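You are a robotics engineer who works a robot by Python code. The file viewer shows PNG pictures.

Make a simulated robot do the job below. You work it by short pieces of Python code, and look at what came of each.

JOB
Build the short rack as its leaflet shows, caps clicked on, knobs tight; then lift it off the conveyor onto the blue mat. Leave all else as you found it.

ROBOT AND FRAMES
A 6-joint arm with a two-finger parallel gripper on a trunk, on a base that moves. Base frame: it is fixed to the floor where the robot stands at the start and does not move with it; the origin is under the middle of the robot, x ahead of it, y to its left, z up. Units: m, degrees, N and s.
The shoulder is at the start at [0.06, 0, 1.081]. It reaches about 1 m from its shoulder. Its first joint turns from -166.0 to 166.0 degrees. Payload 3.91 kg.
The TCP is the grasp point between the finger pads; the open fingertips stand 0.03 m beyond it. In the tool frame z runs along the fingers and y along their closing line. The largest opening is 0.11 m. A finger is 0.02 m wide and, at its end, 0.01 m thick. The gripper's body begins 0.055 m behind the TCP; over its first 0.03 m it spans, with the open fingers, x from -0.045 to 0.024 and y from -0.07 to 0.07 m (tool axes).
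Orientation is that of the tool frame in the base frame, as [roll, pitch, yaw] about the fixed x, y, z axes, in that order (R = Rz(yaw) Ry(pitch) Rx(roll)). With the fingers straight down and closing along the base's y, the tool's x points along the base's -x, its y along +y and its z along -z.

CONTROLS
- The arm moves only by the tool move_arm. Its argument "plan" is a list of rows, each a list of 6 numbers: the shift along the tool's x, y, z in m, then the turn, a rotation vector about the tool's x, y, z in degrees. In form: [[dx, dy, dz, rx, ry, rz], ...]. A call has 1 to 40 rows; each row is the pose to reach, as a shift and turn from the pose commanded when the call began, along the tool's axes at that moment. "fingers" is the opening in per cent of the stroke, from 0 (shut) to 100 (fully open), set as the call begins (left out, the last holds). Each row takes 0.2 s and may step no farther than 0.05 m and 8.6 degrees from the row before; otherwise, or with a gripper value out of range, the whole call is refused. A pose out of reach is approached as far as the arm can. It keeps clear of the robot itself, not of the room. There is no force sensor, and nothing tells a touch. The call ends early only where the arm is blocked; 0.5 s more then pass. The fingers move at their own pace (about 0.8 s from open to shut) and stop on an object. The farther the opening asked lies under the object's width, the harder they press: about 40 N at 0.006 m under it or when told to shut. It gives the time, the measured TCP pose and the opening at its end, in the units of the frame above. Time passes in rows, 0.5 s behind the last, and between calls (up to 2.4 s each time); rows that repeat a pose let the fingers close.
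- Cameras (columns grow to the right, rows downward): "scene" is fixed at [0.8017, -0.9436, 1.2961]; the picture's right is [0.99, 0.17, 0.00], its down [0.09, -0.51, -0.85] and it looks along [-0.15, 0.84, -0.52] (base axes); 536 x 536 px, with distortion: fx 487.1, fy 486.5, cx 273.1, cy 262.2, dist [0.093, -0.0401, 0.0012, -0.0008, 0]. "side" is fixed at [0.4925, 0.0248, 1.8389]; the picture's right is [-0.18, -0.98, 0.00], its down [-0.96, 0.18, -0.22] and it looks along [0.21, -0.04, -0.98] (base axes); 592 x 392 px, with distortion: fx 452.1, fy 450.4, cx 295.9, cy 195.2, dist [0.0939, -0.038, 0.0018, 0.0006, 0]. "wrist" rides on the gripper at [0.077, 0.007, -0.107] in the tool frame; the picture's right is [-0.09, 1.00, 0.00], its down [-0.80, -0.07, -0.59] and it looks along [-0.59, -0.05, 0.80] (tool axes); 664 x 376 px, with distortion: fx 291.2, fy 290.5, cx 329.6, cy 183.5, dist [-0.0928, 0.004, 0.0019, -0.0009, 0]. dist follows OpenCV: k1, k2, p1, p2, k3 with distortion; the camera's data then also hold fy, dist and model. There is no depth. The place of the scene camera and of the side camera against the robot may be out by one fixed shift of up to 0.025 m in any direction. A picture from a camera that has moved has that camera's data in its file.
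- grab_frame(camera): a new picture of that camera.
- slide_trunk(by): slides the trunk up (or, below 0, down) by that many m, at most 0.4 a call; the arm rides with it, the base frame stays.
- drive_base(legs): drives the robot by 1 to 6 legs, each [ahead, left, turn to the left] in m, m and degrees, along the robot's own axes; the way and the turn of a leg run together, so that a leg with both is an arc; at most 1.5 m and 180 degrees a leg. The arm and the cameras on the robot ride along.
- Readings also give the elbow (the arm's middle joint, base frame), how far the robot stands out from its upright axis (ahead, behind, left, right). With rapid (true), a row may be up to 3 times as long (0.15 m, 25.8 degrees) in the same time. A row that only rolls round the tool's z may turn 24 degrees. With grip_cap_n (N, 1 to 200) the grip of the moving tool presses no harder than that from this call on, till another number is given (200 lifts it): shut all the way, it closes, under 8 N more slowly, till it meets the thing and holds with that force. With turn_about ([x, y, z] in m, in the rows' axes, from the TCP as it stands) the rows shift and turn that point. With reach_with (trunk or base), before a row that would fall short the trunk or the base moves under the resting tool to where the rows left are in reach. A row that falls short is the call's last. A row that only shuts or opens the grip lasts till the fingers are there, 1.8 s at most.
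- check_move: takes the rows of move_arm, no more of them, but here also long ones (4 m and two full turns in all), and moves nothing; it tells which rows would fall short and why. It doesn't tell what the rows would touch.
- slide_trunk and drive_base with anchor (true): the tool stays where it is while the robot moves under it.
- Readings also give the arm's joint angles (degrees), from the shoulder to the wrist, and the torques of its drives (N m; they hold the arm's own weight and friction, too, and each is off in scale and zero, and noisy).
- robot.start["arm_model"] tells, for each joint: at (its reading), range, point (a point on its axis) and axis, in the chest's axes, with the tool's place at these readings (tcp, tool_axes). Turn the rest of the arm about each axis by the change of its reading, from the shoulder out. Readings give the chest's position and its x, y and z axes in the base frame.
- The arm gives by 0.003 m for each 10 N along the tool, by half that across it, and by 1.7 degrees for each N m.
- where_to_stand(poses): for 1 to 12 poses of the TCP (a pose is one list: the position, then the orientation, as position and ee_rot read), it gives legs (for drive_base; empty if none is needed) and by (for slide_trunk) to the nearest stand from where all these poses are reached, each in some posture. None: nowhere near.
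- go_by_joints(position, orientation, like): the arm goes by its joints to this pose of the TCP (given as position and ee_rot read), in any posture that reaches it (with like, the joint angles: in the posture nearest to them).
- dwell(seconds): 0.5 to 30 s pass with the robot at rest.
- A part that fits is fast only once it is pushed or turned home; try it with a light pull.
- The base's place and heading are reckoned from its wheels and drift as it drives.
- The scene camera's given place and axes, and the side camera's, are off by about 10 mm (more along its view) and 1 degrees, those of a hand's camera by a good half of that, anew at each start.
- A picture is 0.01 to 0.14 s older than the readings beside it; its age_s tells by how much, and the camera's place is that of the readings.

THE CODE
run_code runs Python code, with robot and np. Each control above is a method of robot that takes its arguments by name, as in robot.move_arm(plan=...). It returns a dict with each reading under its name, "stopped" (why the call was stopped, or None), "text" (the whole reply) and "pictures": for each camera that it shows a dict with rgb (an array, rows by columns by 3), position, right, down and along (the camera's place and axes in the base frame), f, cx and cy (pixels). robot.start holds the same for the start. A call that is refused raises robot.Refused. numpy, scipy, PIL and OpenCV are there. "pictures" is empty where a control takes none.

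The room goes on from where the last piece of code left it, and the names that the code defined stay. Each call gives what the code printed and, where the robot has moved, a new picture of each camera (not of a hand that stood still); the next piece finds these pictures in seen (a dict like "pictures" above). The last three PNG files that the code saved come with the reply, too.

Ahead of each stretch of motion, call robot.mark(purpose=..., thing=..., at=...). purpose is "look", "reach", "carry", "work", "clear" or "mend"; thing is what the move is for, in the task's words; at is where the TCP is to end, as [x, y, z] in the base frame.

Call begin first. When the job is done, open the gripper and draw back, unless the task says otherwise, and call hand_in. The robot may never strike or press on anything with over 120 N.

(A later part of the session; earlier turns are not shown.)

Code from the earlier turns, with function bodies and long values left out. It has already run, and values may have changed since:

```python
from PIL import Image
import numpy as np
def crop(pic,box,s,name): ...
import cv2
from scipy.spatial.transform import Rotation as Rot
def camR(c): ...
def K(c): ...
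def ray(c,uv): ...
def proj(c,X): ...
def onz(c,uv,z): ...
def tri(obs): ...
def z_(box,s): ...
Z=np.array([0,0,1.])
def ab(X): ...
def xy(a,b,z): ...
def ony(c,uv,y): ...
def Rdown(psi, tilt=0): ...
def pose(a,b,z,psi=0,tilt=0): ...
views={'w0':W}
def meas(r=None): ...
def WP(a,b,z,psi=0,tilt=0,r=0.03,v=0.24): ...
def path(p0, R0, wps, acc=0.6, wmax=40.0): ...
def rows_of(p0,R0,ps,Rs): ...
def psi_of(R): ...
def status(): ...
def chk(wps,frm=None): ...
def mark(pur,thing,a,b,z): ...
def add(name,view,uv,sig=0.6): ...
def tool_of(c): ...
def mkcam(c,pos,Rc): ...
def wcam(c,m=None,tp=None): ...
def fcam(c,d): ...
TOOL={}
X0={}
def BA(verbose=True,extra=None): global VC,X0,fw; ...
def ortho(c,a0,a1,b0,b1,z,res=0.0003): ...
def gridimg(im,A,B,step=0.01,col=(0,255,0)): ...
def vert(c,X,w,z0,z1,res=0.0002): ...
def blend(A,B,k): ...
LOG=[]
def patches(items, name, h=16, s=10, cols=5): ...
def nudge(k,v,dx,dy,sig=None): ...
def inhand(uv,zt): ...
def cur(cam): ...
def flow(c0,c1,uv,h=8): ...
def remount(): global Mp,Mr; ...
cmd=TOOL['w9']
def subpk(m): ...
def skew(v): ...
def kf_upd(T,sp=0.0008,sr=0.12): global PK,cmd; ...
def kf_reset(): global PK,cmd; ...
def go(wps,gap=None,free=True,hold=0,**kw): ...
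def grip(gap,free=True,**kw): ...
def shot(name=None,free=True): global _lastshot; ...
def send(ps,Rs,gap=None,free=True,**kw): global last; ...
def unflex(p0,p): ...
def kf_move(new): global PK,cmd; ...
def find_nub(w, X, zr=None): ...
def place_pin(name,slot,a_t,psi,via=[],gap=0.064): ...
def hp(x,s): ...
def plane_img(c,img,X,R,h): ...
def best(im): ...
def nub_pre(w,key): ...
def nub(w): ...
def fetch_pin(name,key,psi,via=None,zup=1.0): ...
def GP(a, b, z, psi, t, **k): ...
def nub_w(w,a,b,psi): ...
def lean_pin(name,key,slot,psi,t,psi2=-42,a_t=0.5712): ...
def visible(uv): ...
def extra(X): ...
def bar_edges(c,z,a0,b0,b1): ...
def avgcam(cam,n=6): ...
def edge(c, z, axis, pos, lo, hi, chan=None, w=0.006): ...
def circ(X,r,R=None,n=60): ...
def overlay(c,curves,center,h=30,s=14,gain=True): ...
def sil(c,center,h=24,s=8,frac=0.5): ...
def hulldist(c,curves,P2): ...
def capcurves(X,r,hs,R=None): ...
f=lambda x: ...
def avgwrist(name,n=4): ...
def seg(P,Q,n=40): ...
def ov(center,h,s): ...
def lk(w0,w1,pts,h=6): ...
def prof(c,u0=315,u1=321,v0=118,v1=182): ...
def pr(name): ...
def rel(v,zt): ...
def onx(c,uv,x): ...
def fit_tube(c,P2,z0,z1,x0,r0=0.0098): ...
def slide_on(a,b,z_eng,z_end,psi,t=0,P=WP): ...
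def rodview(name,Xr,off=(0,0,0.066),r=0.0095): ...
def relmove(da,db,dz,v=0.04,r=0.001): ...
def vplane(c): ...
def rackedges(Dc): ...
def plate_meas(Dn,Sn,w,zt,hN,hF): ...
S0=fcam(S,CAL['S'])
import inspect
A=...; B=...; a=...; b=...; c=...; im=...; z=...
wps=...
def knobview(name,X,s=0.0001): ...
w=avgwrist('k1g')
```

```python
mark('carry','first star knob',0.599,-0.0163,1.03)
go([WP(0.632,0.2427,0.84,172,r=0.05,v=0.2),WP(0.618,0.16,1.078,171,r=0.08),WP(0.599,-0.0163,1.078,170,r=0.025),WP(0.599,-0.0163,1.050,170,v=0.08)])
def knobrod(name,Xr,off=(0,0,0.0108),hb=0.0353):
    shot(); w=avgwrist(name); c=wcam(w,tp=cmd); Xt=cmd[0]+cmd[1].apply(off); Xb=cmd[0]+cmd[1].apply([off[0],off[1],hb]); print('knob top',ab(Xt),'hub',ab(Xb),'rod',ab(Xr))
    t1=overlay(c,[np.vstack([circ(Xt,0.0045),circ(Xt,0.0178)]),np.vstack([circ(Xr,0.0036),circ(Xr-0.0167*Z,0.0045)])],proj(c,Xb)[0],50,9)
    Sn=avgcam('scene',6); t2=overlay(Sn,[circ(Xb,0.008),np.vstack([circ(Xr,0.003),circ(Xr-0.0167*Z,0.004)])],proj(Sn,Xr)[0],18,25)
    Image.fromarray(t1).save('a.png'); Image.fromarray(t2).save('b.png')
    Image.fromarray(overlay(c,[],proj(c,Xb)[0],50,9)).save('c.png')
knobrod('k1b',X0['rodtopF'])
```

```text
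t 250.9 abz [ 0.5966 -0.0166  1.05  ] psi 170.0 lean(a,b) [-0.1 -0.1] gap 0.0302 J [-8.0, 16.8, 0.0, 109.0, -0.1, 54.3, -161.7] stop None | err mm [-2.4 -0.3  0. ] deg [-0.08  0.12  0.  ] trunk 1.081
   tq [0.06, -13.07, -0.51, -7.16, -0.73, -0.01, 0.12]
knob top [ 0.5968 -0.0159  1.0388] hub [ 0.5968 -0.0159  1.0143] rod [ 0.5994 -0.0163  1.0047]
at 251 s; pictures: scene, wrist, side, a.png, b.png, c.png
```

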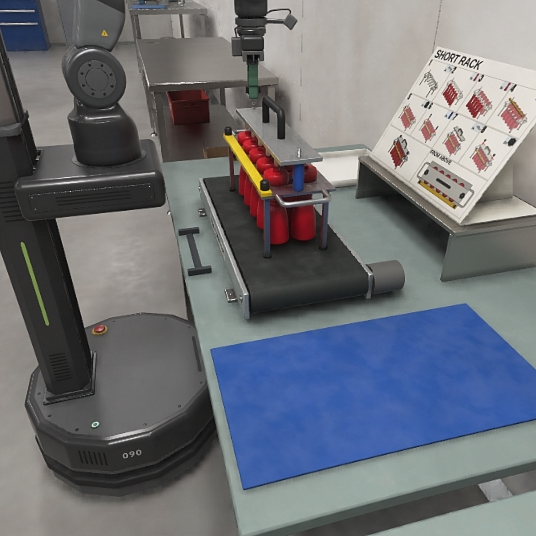

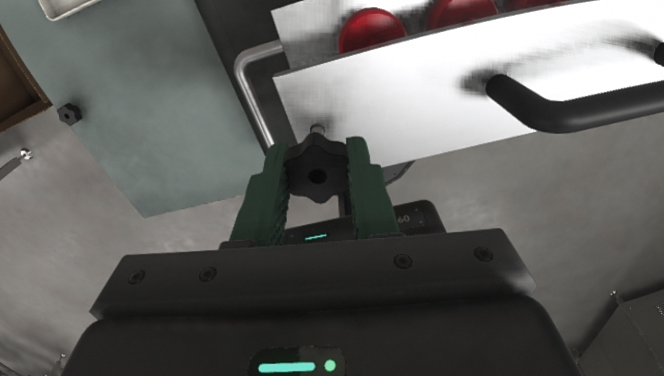

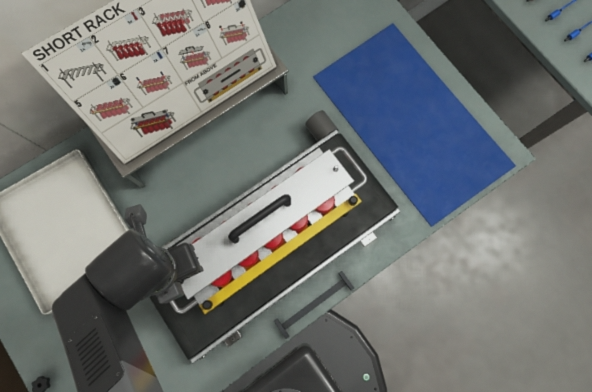

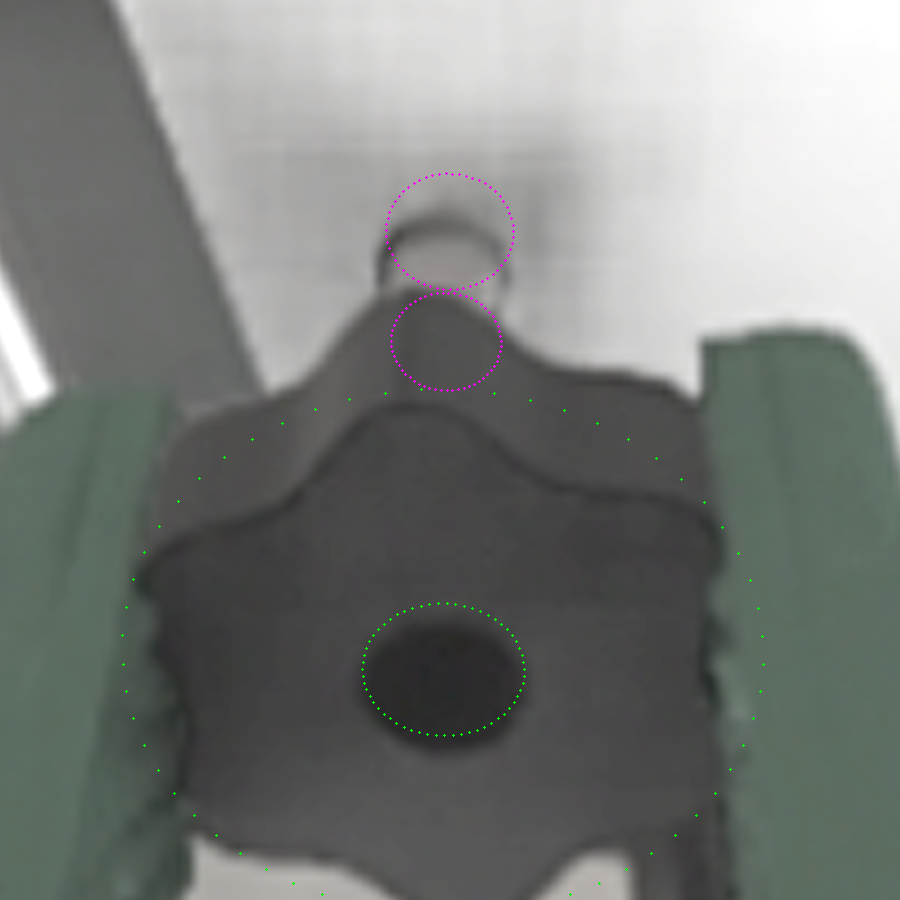

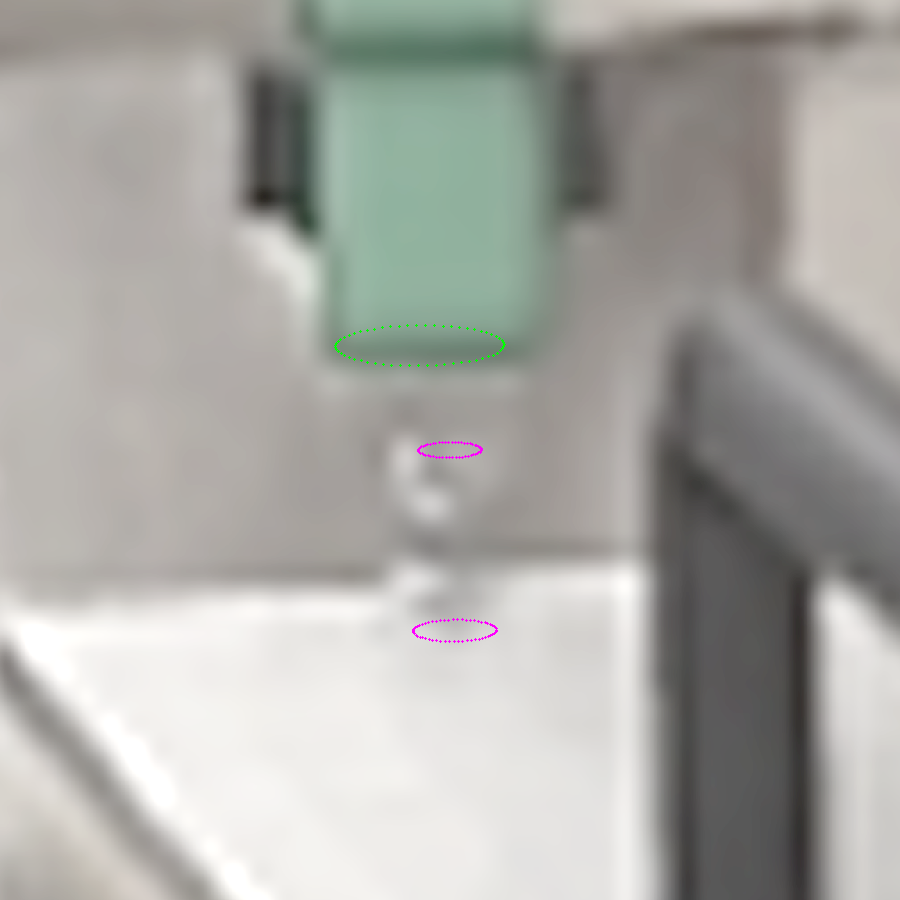

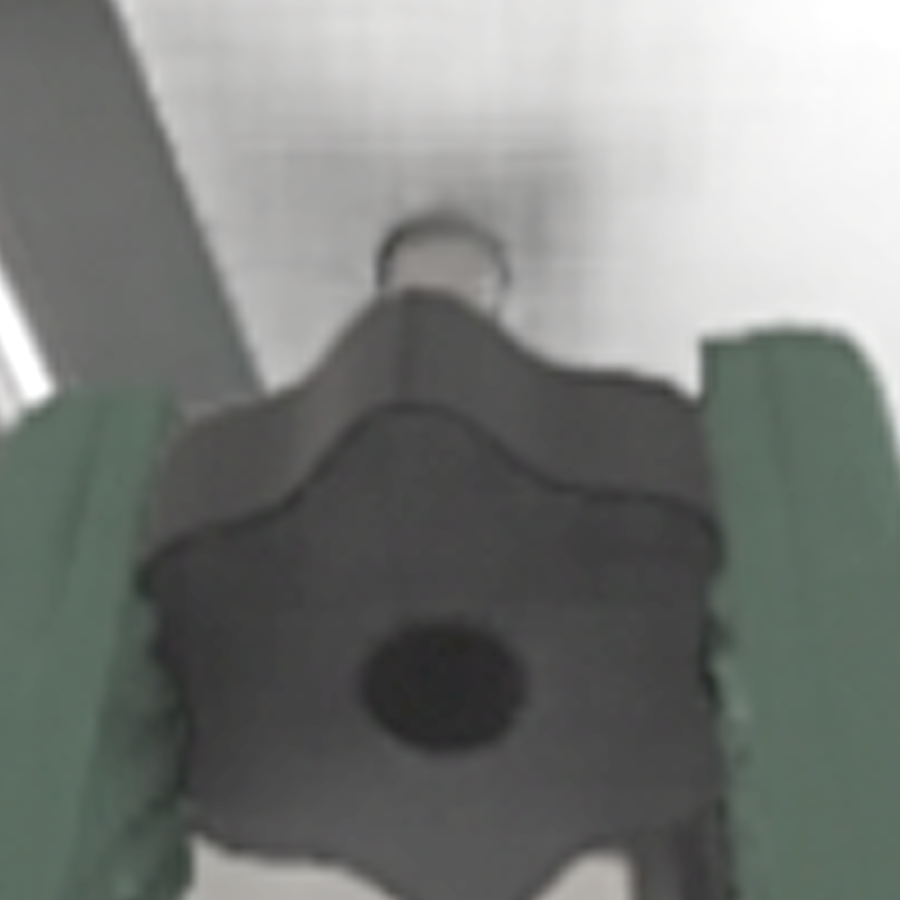

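```python
c=wcam(views['k1b'],tp=cmd); Xb=cmd[0]+cmd[1].apply([0,0,0.0353]); f=ov(proj(c,Xb)[0],50,9)
for z in (0.987,0.9885,0.990): print('hole',z,ab(onz(c,f(444,276),z)), 'edge',ab(onz(c,f(444,214),z)), np.linalg.norm(onz(c,f(377,276),z)-onz(c,f(511,276),z)))
for dz in (0.009,0.010,0.0108,0.012): 
    z=cmd[0][2]-dz; print('knob',dz,ab(onz(c,f(443,687),z)),np.linalg.norm(onz(c,f(360,687),z)-onz(c,f(526,687),z)))
ca=wcam(views['k1a'],tp=TOOL['k1a']); cg=wcam(views['k1g'],tp=TOOL['k1g'])
def darkcent(c,uv,r=9):
    g=(np.arange(-r*8,r*8)+0.5)/8; mx,my=np.meshgrid((uv[0]+g).astype(np.float32),(uv[1]+g).astype(np.float32))
    t=cv2.remap(c['rgb'].astype(np.float32).mean(2),mx,my,cv2.INTER_CUBIC)
    lo=np.percentile(t,3); hi=np.median(t[(mx-uv[0])**2+(my-uv[1])**2>(r-1)**2]); m=t<(lo+hi)/2
    n,lab=cv2.connectedComponents(m.astype(np.uint8)); m=lab==lab[r*8,r*8]
    return np.array([mx[m].mean(),my[m].mean()]),np.sqrt(m.sum()/64/np.pi)
ua=darkcent(ca,proj(ca,xy(0.6317,0.2428,0.7415))[0],11); ug=darkcent(cg,(317.6,176.6),13); ub=darkcent(c,f(443,687),13); print(ua,ug,ub)
c24=wcam(views['w24'],tp=TOOL['w24']); u24=darkcent(c24,proj(c24,xy(0.6333,0.2422,0.7415))[0],9)
X,e=tri([(ca,ua[0]),(c24,u24[0])]); print(ab(X),e)
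X,e=tri([(ca,ua[0]),(cg,ug[0])]); print(ab(X),e)
Sn=avgcam('scene',8); Dn=avgcam('side',8)
T=[np.hstack([overlay(cc,[],proj(S0,X)[0],16,14) for cc in (S0,Sn)]) for X in (X0['rodtopF']-0.005*Z,X0['rodtopN']-0.005*Z)]
Image.fromarray(np.vstack(T)).save('a.png')
```

```text
hole 0.987 [ 0.5957 -0.0148  0.987 ] edge [ 0.6004 -0.0162  0.987 ] 0.009654488714701141
hole 0.9885 [ 0.5964 -0.015   0.9885] edge [ 0.601  -0.0164  0.9885] 0.009570081953179434
hole 0.99 [ 0.5971 -0.0152  0.99  ] edge [ 0.6017 -0.0166  0.99  ] 0.009485675191657744
knob 0.009 [ 0.5969 -0.0159  1.0406] 0.00913866325285783
knob 0.01 [ 0.5963 -0.0157  1.0396] 0.009216144840840516
knob 0.0108 [ 0.5957 -0.0156  1.0388] 0.00927813011122672
knob 0.012 [ 0.5949 -0.0153  1.0376] 0.009371108016805931
(array([315.7487, 142.575 ], dtype=float32), np.float64(7.252977477136064)) (array([316.9803, 176.1016], dtype=float32), np.float64(8.2924593818506)) (array([316.9596, 175.89  ], dtype=float32), np.float64(8.215027051868743))
[0.6323 0.2428 0.7426] [array([0.1, 0. ]), array([0.1, 0. ])]
[0.6363 0.2415 0.7501] [array([-0.1,  0. ]), array([ 0.1, -0. ])]
at 251 s; pictures: a.png
```

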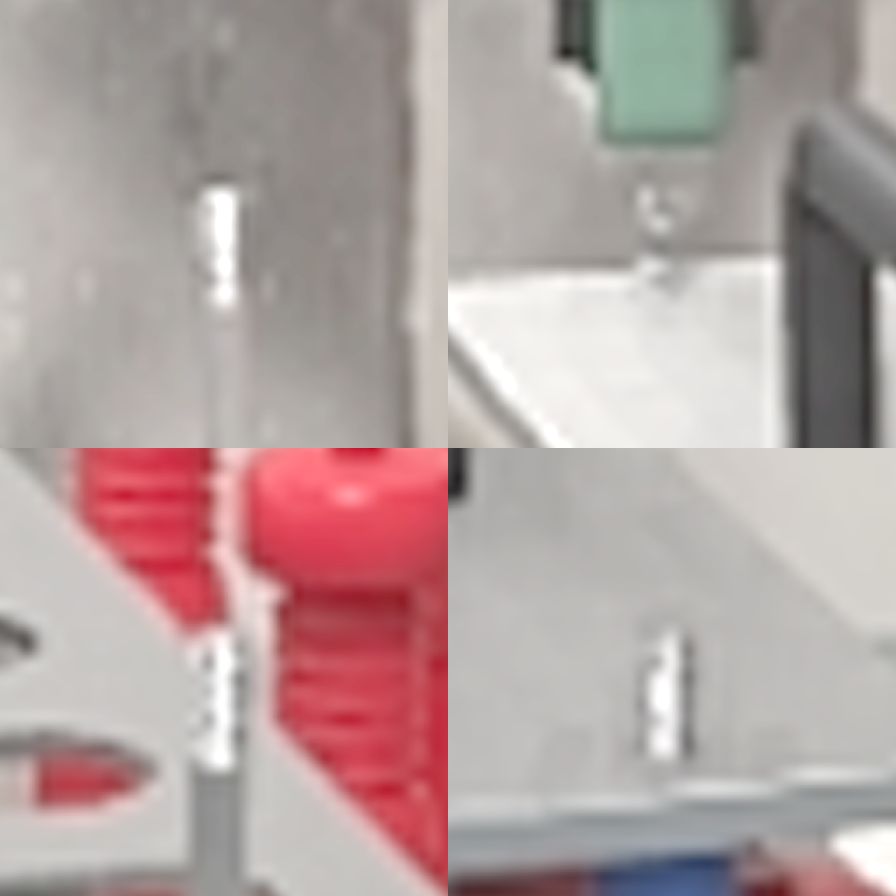

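```python
mark('carry','first star knob',0.5973,-0.0153,1.033)
go([relmove(0.0006,0.0006,-0.005,0.03),relmove(0.0006,0.0006,-0.017,0.015)],free=False)
print(ab(cmd[0]),ab(meas()[0]))
def kcheck(name,Xr):
    w=avgwrist(name); c=wcam(w,tp=cmd); print('hole px',darkcent(c,(317,176),13))
    t1=overlay(c,[],np.array([317.,160.]),50,7)
    Sn=avgcam('scene',6); t2=overlay(Sn,[],proj(Sn,Xr)[0],25,14)
    Image.fromarray(np.hstack([t1,t2])).save('a.png')
kcheck('k1c',X0['rodtopF'])
```

```text
t 252.1 abz [ 0.5996 -0.0162  1.0389] psi 170.0 lean(a,b) [-0.  -0.1] gap 0.0302 J [-8.0, 18.5, 0.0, 109.5, -0.1, 52.0, -161.6] stop None | err mm [ 2.2 -0.9  6.3] deg [-0.07 -0.01  0.  ] trunk 1.0813
   tq [-0.04, -8.16, -0.48, -3.89, 0.04, -0.18, 0.15]
[ 0.5974 -0.0153  1.0326] [ 0.5996 -0.0162  1.0389]
hole px (array([316.9574, 175.8735], dtype=float32), np.float64(8.196540755261717))
at 252 s; pictures: scene, wrist, side, a.png
```

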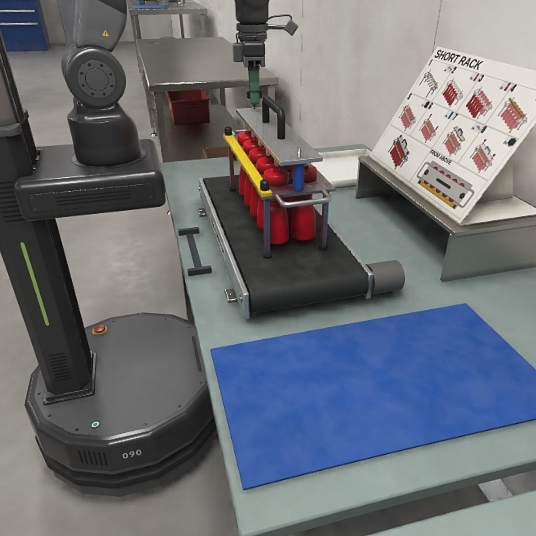

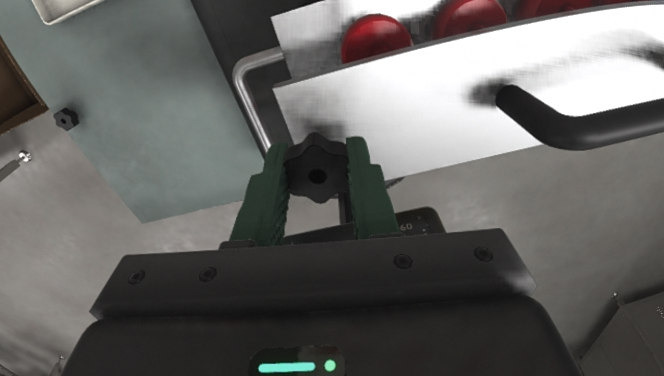

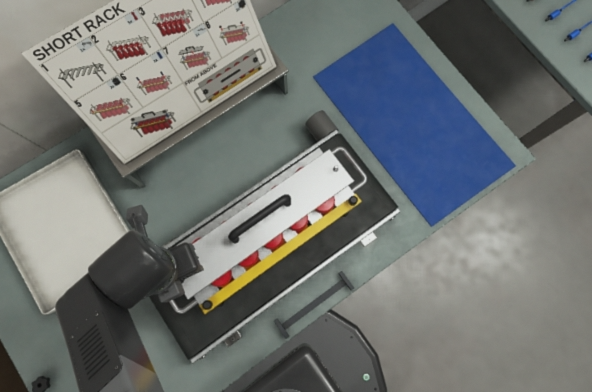

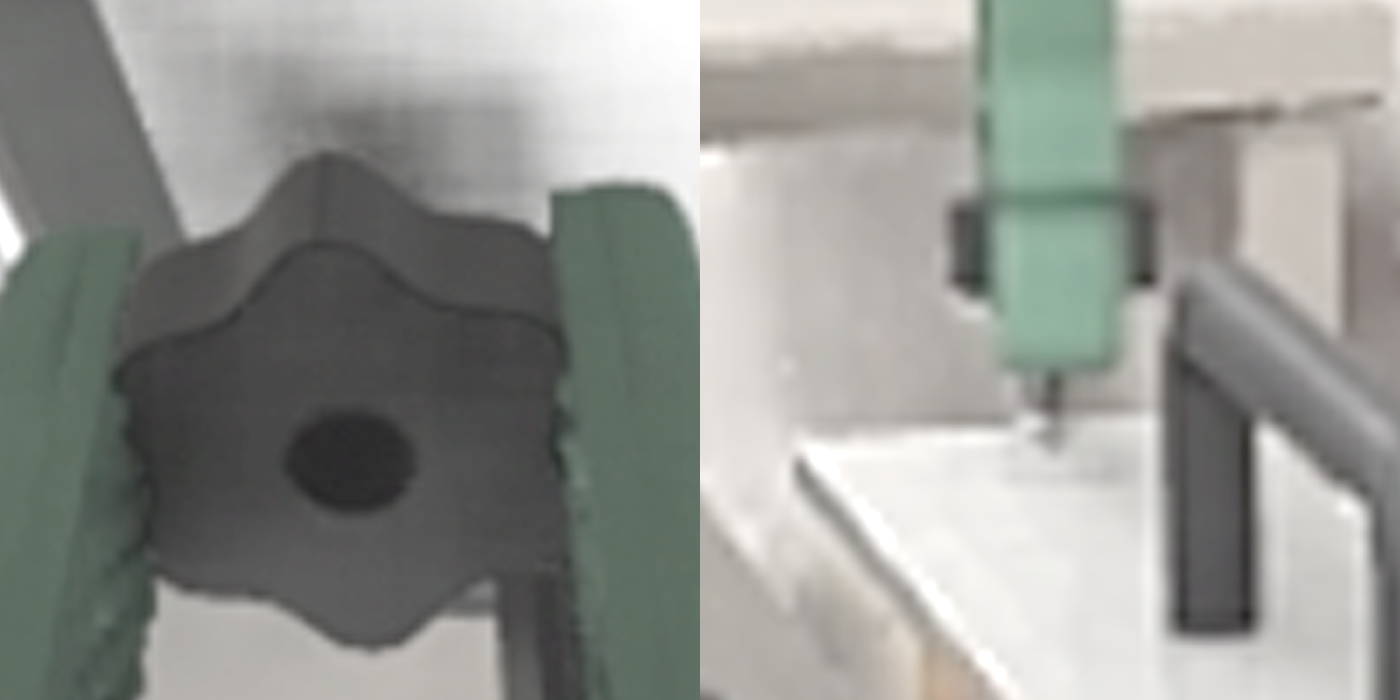

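```python
Sn2=avgcam('scene',12); Dn2=avgcam('side',12)
T=[np.hstack([overlay(cc,[],proj(S0,X)[0],20,14,gain=False) for cc in (Sn,Sn2)]) for X in (X0['rodtopF']+0.01*Z,)]
Image.fromarray(np.vstack(T)).save('a.png')
crop(views['k1b'],(220,0,664,200),3,'b.png'); crop(views['k1c'],(220,0,664,200),3,'c.png')
```

```text
at 252 s; pictures: a.png, b.png, c.png
```

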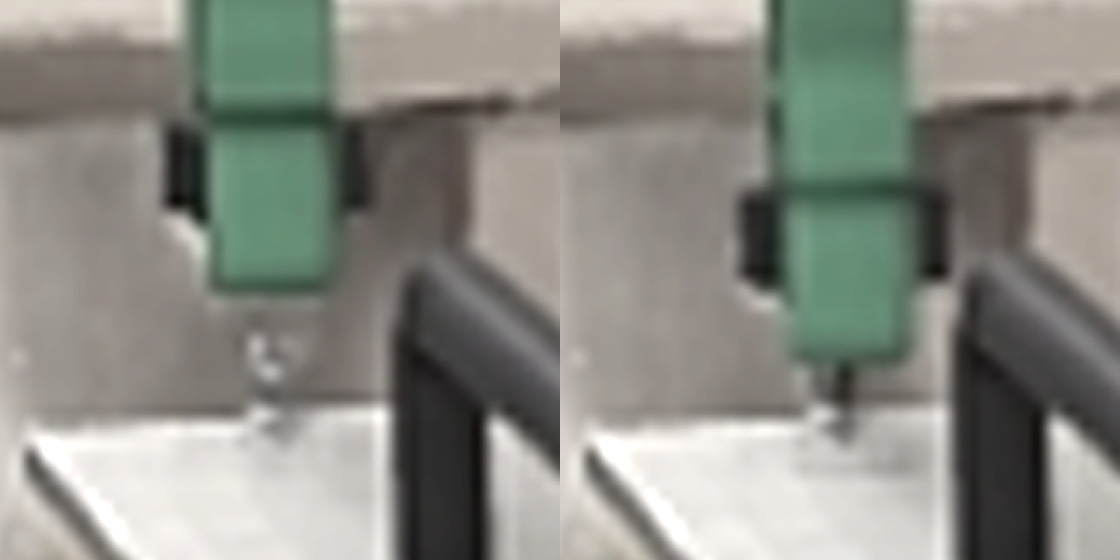

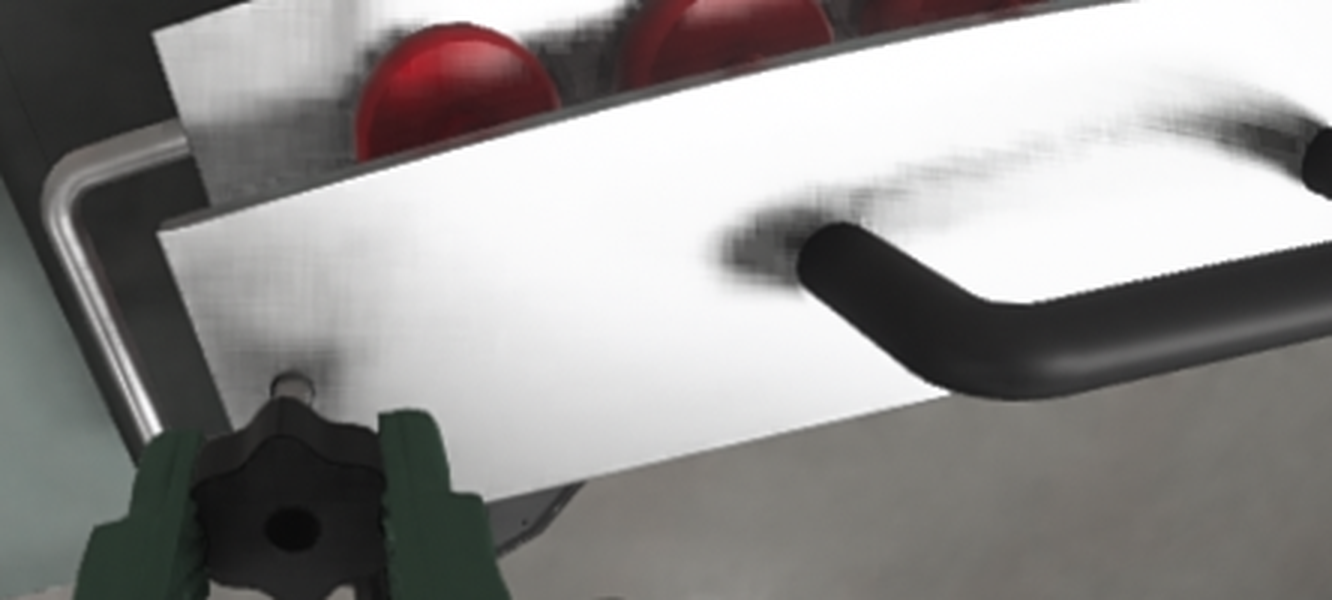

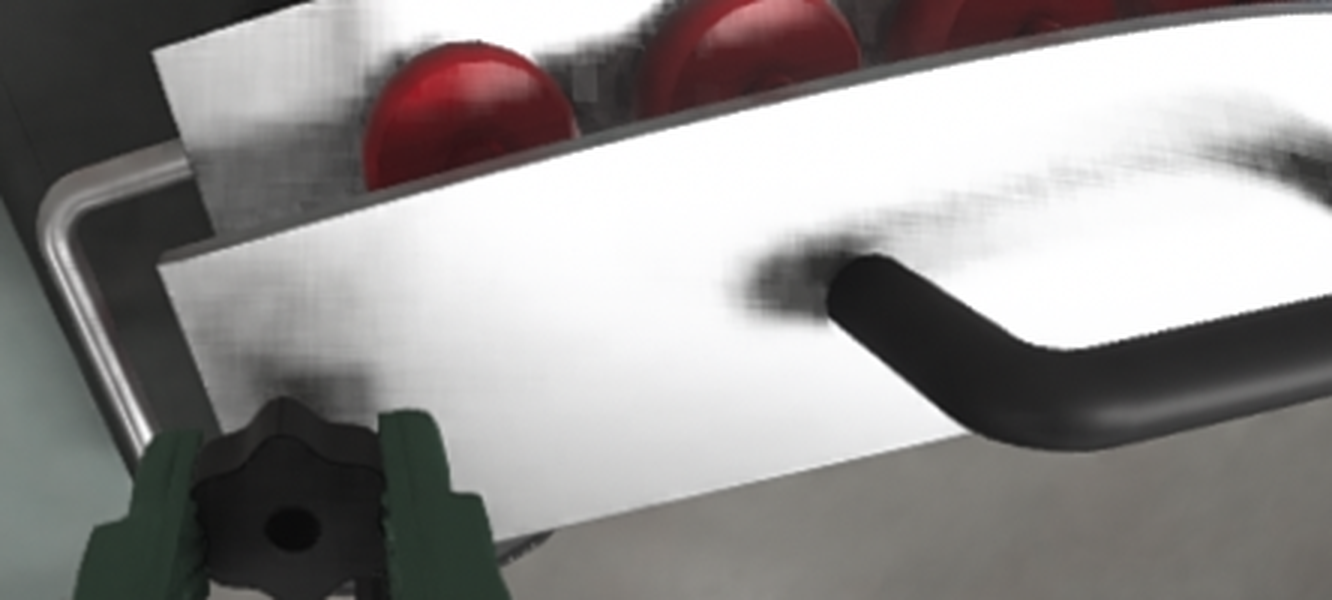

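```python
from scipy.optimize import least_squares
def relpose(n0,n1,pts,zs,guess=None,h=5):
    c0=wcam(views[n0],tp=TOOL[n0]); Xs=np.array([onz(c0,p,z) for p,z in zip(pts,zs)])
    tp1=guess or TOOL[n1]
    c1=wcam(views[n1],tp=tp1); ini=proj(c1,Xs).astype(np.float32)
    g0=cv2.cvtColor(views[n0]['rgb'],cv2.COLOR_RGB2GRAY); g1=cv2.cvtColor(views[n1]['rgb'],cv2.COLOR_RGB2GRAY)
    p,st,e=cv2.calcOpticalFlowPyrLK(g0,g1,np.float32(pts),ini.copy(),winSize=(2*h+1,2*h+1),maxLevel=1,flags=cv2.OPTFLOW_USE_INITIAL_FLOW)
    def res(x,w=1):
        tp=(tp1[0]+x[:3],Rot.from_rotvec(x[3:])*tp1[1]); return np.r_[(proj(wcam(views[n1],tp=tp),Xs)-p).ravel(),x[3:]/np.radians(0.3)*0.2]
    s=least_squares(res,np.zeros(6),loss='soft_l1',f_scale=0.3,x_scale=1e-3)
    print('res',np.round(s.fun[:-3].reshape(-1,2),2).tolist(),'rot',np.degrees(s.x[3:]))
    return tp1[0]+s.x[:3],Rot.from_rotvec(s.x[3:])*tp1[1]
pts=[(220+160/3,232/3),(220+153/3,33/3),(220+830/3,228/3),(220+460/3,24/3),(220+70/3,185/3),(68,114),(146,216),(27,154),(220+1000/3,350/3)]
zs=[0.989,0.9252,0.989,0.945,0.93,0.74,0.718,0.0,1.039]
tp=relpose('k1b','k1c',pts,zs,guess=meas())
print('before',ab(TOOL['k1b'][0]),'now',ab(tp[0]),'hub',ab(tp[0]+tp[1].apply([0,0,0.034])),'hub before',ab(TOOL['k1b'][0]+TOOL['k1b'][1].apply([0,0,0.034])))
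c0=wcam(views['k1b'],tp=TOOL['k1b'])
for z in (0.987,0.989,0.991): print(z,ab(onz(c0,pts[0],z)),ab(onz(c0,(220+948/3,395/3),z)),ab(onz(c0,(220+490/3,502/3),z)),ab(onz(c0,(220+838/3,258/3),z)))
print(ab(onz(c0,pts[1],0.9252)))
```

```text
res [[-0.11, -0.02], [-0.11, 0.01], [0.69, -0.08], [0.24, 0.39], [-0.08, 0.11], [0.1, 0.13], [-0.18, -0.45], [-0.02, -0.01], [-0.15, -0.15]] rot [ 0.0217 -0.0479 -0.04  ]
before [ 0.5968 -0.0159  1.0496] now [ 0.5999 -0.0152  1.0383] hub [ 0.5999 -0.0153  1.0043] hub before [ 0.5968 -0.0159  1.0156]
0.987 [0.6358 0.0001 0.987 ] [ 0.5562 -0.1608  0.987 ] [ 0.5553 -0.0518  0.987 ] [ 0.596 -0.132  0.987]
0.989 [ 0.6362 -0.0004  0.989 ] [ 0.5576 -0.1594  0.989 ] [ 0.5567 -0.0517  0.989 ] [ 0.597  -0.1309  0.989 ]
0.991 [ 0.6367 -0.0009  0.991 ] [ 0.559 -0.158  0.991] [ 0.5581 -0.0515  0.991 ] [ 0.5979 -0.1299  0.991 ]
[ 0.6667 -0.0004  0.9252]
at 252 s; pictures: none, as the robot has not moved
```

```python
for cm,l in LOG[-75:]:
    e=(ab(np.array(l['position']))-ab(cm[0]))*1000
    print(l['clock'],np.round(ab(cm[0]),4),'psi %.0f'%psi_of(cm[1]),'err',np.round(e,1),l['finger_gap'],l['joint torques'])
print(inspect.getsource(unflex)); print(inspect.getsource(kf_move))
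```

```text
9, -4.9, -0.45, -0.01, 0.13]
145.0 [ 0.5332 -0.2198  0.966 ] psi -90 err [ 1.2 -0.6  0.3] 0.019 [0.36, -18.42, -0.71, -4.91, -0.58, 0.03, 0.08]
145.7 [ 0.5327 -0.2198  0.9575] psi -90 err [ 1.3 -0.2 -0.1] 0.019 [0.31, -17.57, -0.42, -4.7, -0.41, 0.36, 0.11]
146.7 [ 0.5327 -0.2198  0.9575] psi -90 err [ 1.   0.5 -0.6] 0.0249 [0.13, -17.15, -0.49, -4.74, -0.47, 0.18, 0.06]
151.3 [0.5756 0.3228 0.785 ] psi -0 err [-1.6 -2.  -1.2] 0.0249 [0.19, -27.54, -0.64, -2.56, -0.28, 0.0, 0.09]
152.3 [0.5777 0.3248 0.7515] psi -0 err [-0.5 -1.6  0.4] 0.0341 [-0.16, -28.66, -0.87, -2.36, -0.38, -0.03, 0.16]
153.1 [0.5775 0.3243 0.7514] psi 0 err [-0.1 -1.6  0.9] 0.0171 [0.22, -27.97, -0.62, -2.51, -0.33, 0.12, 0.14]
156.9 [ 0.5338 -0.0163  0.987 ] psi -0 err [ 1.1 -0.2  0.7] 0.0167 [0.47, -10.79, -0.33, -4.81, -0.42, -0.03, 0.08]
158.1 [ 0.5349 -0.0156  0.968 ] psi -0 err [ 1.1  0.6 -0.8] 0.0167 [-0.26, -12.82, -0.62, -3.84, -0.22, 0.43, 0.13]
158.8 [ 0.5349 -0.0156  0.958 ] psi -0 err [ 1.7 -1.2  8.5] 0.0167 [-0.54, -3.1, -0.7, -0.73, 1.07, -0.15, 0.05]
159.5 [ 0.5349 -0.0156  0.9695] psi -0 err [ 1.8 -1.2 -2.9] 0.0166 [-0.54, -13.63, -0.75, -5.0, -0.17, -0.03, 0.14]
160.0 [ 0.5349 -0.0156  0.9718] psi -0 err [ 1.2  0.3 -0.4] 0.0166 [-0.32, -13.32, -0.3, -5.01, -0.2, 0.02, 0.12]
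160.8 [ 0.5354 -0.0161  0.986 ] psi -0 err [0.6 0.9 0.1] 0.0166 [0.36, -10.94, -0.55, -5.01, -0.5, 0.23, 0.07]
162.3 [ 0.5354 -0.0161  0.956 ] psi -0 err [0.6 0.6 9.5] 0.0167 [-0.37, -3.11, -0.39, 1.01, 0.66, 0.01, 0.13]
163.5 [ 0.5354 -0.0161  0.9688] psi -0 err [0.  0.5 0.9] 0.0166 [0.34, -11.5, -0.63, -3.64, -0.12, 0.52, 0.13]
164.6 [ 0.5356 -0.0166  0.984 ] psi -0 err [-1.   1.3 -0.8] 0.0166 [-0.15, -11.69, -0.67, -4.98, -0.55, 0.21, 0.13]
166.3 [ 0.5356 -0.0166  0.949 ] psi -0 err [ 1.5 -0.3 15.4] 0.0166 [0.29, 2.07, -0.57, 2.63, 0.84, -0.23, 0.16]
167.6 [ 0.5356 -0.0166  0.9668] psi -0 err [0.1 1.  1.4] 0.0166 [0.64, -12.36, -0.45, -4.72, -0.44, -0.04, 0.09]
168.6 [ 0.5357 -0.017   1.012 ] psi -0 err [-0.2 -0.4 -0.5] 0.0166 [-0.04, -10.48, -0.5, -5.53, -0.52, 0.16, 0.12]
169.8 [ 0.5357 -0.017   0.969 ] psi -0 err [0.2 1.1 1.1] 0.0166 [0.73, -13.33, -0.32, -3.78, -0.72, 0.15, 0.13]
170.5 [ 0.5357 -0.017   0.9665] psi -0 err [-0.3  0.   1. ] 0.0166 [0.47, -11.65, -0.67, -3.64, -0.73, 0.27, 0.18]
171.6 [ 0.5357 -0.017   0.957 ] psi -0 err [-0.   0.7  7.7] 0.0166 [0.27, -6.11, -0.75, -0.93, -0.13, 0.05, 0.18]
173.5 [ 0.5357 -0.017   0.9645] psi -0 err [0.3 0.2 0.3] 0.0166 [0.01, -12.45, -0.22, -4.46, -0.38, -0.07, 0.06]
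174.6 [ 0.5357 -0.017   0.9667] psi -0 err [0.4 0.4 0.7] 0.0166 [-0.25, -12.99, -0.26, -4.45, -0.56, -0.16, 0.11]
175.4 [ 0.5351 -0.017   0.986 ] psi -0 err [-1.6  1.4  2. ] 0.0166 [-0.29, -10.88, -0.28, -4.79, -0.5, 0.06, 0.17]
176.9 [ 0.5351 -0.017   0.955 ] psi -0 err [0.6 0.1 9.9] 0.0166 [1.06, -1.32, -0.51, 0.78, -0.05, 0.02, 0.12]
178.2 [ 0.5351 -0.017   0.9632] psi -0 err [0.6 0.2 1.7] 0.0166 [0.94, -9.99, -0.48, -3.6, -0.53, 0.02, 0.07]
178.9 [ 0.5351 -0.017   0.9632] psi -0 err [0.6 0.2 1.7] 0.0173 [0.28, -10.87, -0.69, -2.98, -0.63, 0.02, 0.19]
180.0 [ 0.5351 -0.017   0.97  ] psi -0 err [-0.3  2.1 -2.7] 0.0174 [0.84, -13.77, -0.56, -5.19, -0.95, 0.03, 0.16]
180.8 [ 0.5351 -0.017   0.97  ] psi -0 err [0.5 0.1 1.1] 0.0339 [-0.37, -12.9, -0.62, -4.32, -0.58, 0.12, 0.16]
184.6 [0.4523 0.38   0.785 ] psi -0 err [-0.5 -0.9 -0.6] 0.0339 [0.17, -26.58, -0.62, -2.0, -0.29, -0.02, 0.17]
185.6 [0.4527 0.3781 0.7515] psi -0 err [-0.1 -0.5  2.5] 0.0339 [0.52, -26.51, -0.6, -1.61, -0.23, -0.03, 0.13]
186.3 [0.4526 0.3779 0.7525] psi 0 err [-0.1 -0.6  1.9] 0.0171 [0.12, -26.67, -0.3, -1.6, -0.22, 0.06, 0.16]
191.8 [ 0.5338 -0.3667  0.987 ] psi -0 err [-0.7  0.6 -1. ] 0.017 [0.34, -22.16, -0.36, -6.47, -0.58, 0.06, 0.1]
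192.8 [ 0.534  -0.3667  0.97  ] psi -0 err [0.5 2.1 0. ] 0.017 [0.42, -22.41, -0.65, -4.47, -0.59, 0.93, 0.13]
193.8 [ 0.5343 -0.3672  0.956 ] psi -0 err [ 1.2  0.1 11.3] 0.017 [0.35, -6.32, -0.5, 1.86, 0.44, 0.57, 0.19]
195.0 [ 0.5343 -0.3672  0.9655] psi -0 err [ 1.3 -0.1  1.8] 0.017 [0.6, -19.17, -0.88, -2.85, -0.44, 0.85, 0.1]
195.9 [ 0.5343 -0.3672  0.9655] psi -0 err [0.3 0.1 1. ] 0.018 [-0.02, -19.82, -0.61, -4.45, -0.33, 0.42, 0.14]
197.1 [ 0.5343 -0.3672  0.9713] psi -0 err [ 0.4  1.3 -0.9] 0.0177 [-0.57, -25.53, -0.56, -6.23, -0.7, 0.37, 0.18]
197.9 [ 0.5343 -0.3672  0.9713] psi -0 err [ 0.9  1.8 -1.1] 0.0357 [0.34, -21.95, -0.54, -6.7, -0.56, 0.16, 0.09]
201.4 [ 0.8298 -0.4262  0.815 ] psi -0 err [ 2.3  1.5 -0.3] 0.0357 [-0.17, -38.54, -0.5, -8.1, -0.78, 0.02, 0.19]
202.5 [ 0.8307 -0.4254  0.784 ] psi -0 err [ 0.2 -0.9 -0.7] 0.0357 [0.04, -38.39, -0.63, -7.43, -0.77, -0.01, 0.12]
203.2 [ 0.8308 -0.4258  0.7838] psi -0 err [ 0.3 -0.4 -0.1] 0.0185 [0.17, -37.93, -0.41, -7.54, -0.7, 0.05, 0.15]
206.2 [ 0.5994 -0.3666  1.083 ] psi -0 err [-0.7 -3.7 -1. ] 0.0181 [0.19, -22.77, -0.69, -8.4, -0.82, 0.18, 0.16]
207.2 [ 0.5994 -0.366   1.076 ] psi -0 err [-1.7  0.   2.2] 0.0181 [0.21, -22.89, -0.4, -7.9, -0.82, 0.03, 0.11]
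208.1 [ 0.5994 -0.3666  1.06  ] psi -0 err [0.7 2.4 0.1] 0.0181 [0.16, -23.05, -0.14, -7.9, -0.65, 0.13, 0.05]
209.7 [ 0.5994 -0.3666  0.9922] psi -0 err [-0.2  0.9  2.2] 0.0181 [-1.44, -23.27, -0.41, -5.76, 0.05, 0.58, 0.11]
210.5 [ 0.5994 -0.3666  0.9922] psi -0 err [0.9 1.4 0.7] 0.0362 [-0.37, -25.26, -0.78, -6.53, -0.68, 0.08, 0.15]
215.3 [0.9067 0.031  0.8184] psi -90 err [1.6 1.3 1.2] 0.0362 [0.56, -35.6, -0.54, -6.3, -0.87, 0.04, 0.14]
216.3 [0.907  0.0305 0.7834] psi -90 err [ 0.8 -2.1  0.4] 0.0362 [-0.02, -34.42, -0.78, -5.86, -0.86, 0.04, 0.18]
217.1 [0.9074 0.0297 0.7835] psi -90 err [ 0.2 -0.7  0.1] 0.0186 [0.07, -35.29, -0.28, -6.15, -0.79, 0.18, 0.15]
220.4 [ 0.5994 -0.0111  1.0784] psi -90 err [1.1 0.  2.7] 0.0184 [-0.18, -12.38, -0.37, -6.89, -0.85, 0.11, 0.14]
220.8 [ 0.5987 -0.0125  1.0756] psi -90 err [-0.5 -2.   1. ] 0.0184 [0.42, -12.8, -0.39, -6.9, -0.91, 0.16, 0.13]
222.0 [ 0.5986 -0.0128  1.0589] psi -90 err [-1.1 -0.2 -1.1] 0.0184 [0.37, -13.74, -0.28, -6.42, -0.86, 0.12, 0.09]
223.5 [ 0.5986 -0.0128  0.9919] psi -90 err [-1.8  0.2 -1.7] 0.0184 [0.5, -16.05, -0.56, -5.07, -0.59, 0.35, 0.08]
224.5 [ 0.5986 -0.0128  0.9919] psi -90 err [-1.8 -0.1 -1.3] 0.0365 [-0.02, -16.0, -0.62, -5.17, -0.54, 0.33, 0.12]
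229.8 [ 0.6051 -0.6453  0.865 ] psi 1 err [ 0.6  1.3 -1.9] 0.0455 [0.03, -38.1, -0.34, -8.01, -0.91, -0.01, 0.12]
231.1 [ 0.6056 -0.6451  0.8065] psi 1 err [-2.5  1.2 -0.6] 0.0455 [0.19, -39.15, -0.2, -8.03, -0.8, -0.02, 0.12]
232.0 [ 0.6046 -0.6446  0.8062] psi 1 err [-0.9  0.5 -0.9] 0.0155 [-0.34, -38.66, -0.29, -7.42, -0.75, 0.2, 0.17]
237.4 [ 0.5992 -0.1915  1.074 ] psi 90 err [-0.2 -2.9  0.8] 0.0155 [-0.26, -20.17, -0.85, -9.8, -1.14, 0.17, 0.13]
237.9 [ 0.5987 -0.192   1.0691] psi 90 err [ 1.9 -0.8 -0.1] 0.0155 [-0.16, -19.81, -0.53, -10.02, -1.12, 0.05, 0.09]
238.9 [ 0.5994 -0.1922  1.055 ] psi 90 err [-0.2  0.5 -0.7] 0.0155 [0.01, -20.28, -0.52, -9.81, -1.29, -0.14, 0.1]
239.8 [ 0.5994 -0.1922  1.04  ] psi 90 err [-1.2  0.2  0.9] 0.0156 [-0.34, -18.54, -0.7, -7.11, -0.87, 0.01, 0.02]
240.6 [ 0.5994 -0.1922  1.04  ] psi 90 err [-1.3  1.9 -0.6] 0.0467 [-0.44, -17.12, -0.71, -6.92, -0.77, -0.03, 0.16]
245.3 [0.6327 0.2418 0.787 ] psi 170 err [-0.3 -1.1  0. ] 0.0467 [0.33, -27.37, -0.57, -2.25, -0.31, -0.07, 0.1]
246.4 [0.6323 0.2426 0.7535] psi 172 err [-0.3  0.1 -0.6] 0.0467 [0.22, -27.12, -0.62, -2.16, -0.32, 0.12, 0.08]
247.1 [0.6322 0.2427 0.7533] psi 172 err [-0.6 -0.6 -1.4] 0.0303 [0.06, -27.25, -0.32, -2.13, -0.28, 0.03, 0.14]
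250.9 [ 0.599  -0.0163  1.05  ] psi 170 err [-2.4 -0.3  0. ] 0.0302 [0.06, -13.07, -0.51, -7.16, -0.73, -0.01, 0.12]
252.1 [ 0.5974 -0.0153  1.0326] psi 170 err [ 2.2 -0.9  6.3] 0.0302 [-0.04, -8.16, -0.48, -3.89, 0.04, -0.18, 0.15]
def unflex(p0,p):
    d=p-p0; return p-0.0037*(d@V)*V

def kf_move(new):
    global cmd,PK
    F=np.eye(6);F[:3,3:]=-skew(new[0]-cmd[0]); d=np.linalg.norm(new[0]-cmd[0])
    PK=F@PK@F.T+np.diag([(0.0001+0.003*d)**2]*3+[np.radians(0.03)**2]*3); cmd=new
at 252 s; pictures: none, as the robot has not moved
```

```python
mark('mend','first star knob',0.597,-0.015,1.036)
go([relmove(-0.0003,0,0.0036,0.02),relmove(-0.0028,0.0001,0.0036,0.006)],free=False)
kcheck('k1d',X0['rodtopF'])
tp=relpose('k1b','k1d',pts,zs,guess=meas())
print('cmd',ab(cmd[0]),'now',ab(tp[0]),'hub',ab(tp[0]+tp[1].apply([0,0,0.034])))
```

```text
t 252.9 abz [ 0.5987 -0.0155  1.0382] psi 169.9 lean(a,b) [ 0.3 -0.1] gap 0.0302 J [-8.2, 18.2, 0.0, 109.8, -0.2, 51.8, -161.4] stop None | err mm [ 4.  -0.3  2. ] deg [-0.02 -0.32 -0.1 ] trunk 1.081
   tq [-0.05, -11.35, -0.58, -3.83, -0.16, 0.46, 0.15]
hole px (array([316.9873, 175.8703], dtype=float32), np.float64(8.203819022868876))
res [[-0.04, 0.2], [-0.11, 0.08], [0.0, -0.11], [0.16, 0.64], [-0.13, -0.01], [0.22, 0.01], [-0.35, -0.25], [-0.01, -0.08], [0.1, -0.37]] rot [-0.0687  0.0385  0.1305]
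cmd [ 0.5946 -0.0152  1.0362] now [ 0.599  -0.015   1.0386] hub [ 0.5991 -0.0151  1.0046]
at 253 s; pictures: scene, wrist, side, a.png
```

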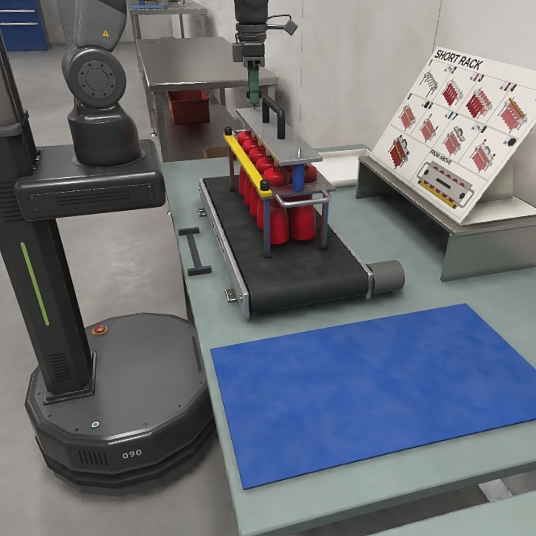

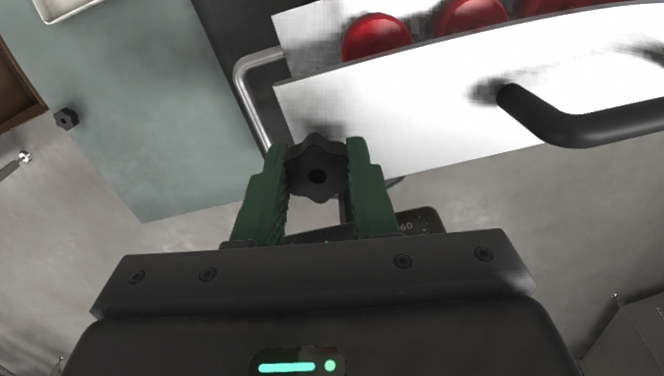

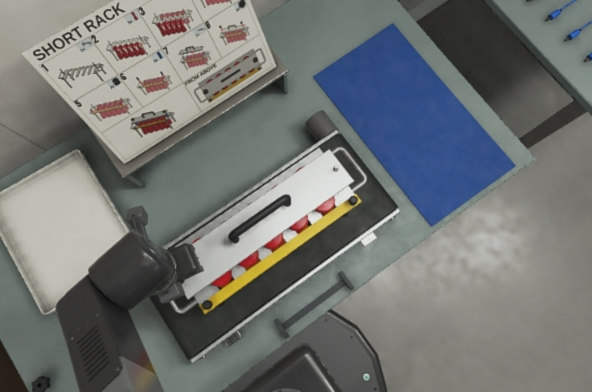

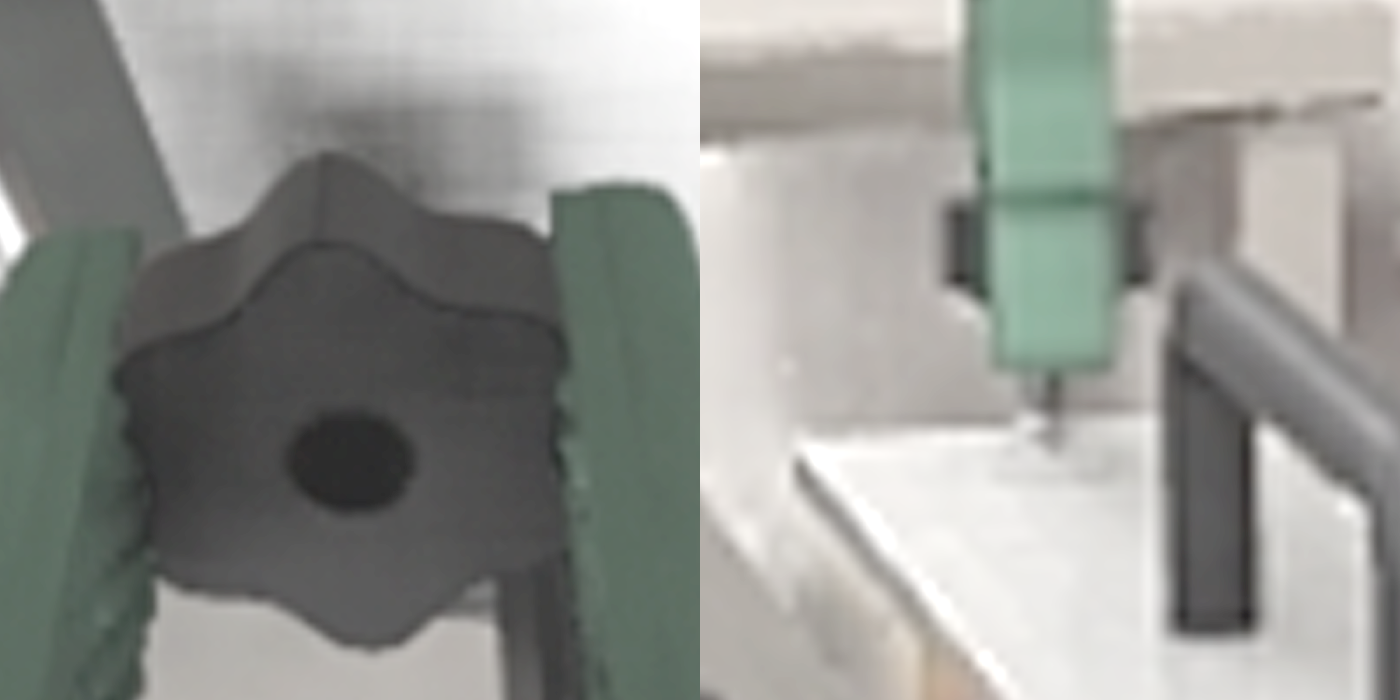

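```python
go([relmove(-0.0018,0,0,0.004)],free=False)
kcheck('k1e',X0['rodtopF'])
tp=relpose('k1b','k1e',pts,zs,guess=meas())
print('cmd',ab(cmd[0]),'now',ab(tp[0]),'hub',ab(tp[0]+tp[1].apply([0,0,0.034])))
```

```text
t 253.7 abz [ 0.5956 -0.0152  1.0356] psi 169.9 lean(a,b) [-0. -0.] gap 0.0302 J [-8.2, 18.3, 0.0, 110.3, -0.1, 51.5, -161.5] stop None | err mm [ 2.8 -0.  -0.6] deg [ 0.03 -0.02 -0.1 ] trunk 1.081
   tq [-0.7, -13.36, -0.14, -4.66, -0.18, 0.8, 0.14]
hole px (array([316.9455, 175.8851], dtype=float32), np.float64(8.16888508201999))
res [[-0.02, 0.16], [-0.0, -0.2], [2.77, 0.21], [0.54, 0.04], [-0.4, 0.38], [-0.01, 0.14], [-0.37, -0.36], [0.18, -0.01], [-0.37, -9.76]] rot [ 0.0317 -0.1148  0.1197]
cmd [ 0.5928 -0.0152  1.0362] now [ 0.5962 -0.0147  1.0347] hub [ 0.5963 -0.0148  1.0007]
at 254 s; pictures: scene, wrist, side, a.png
```

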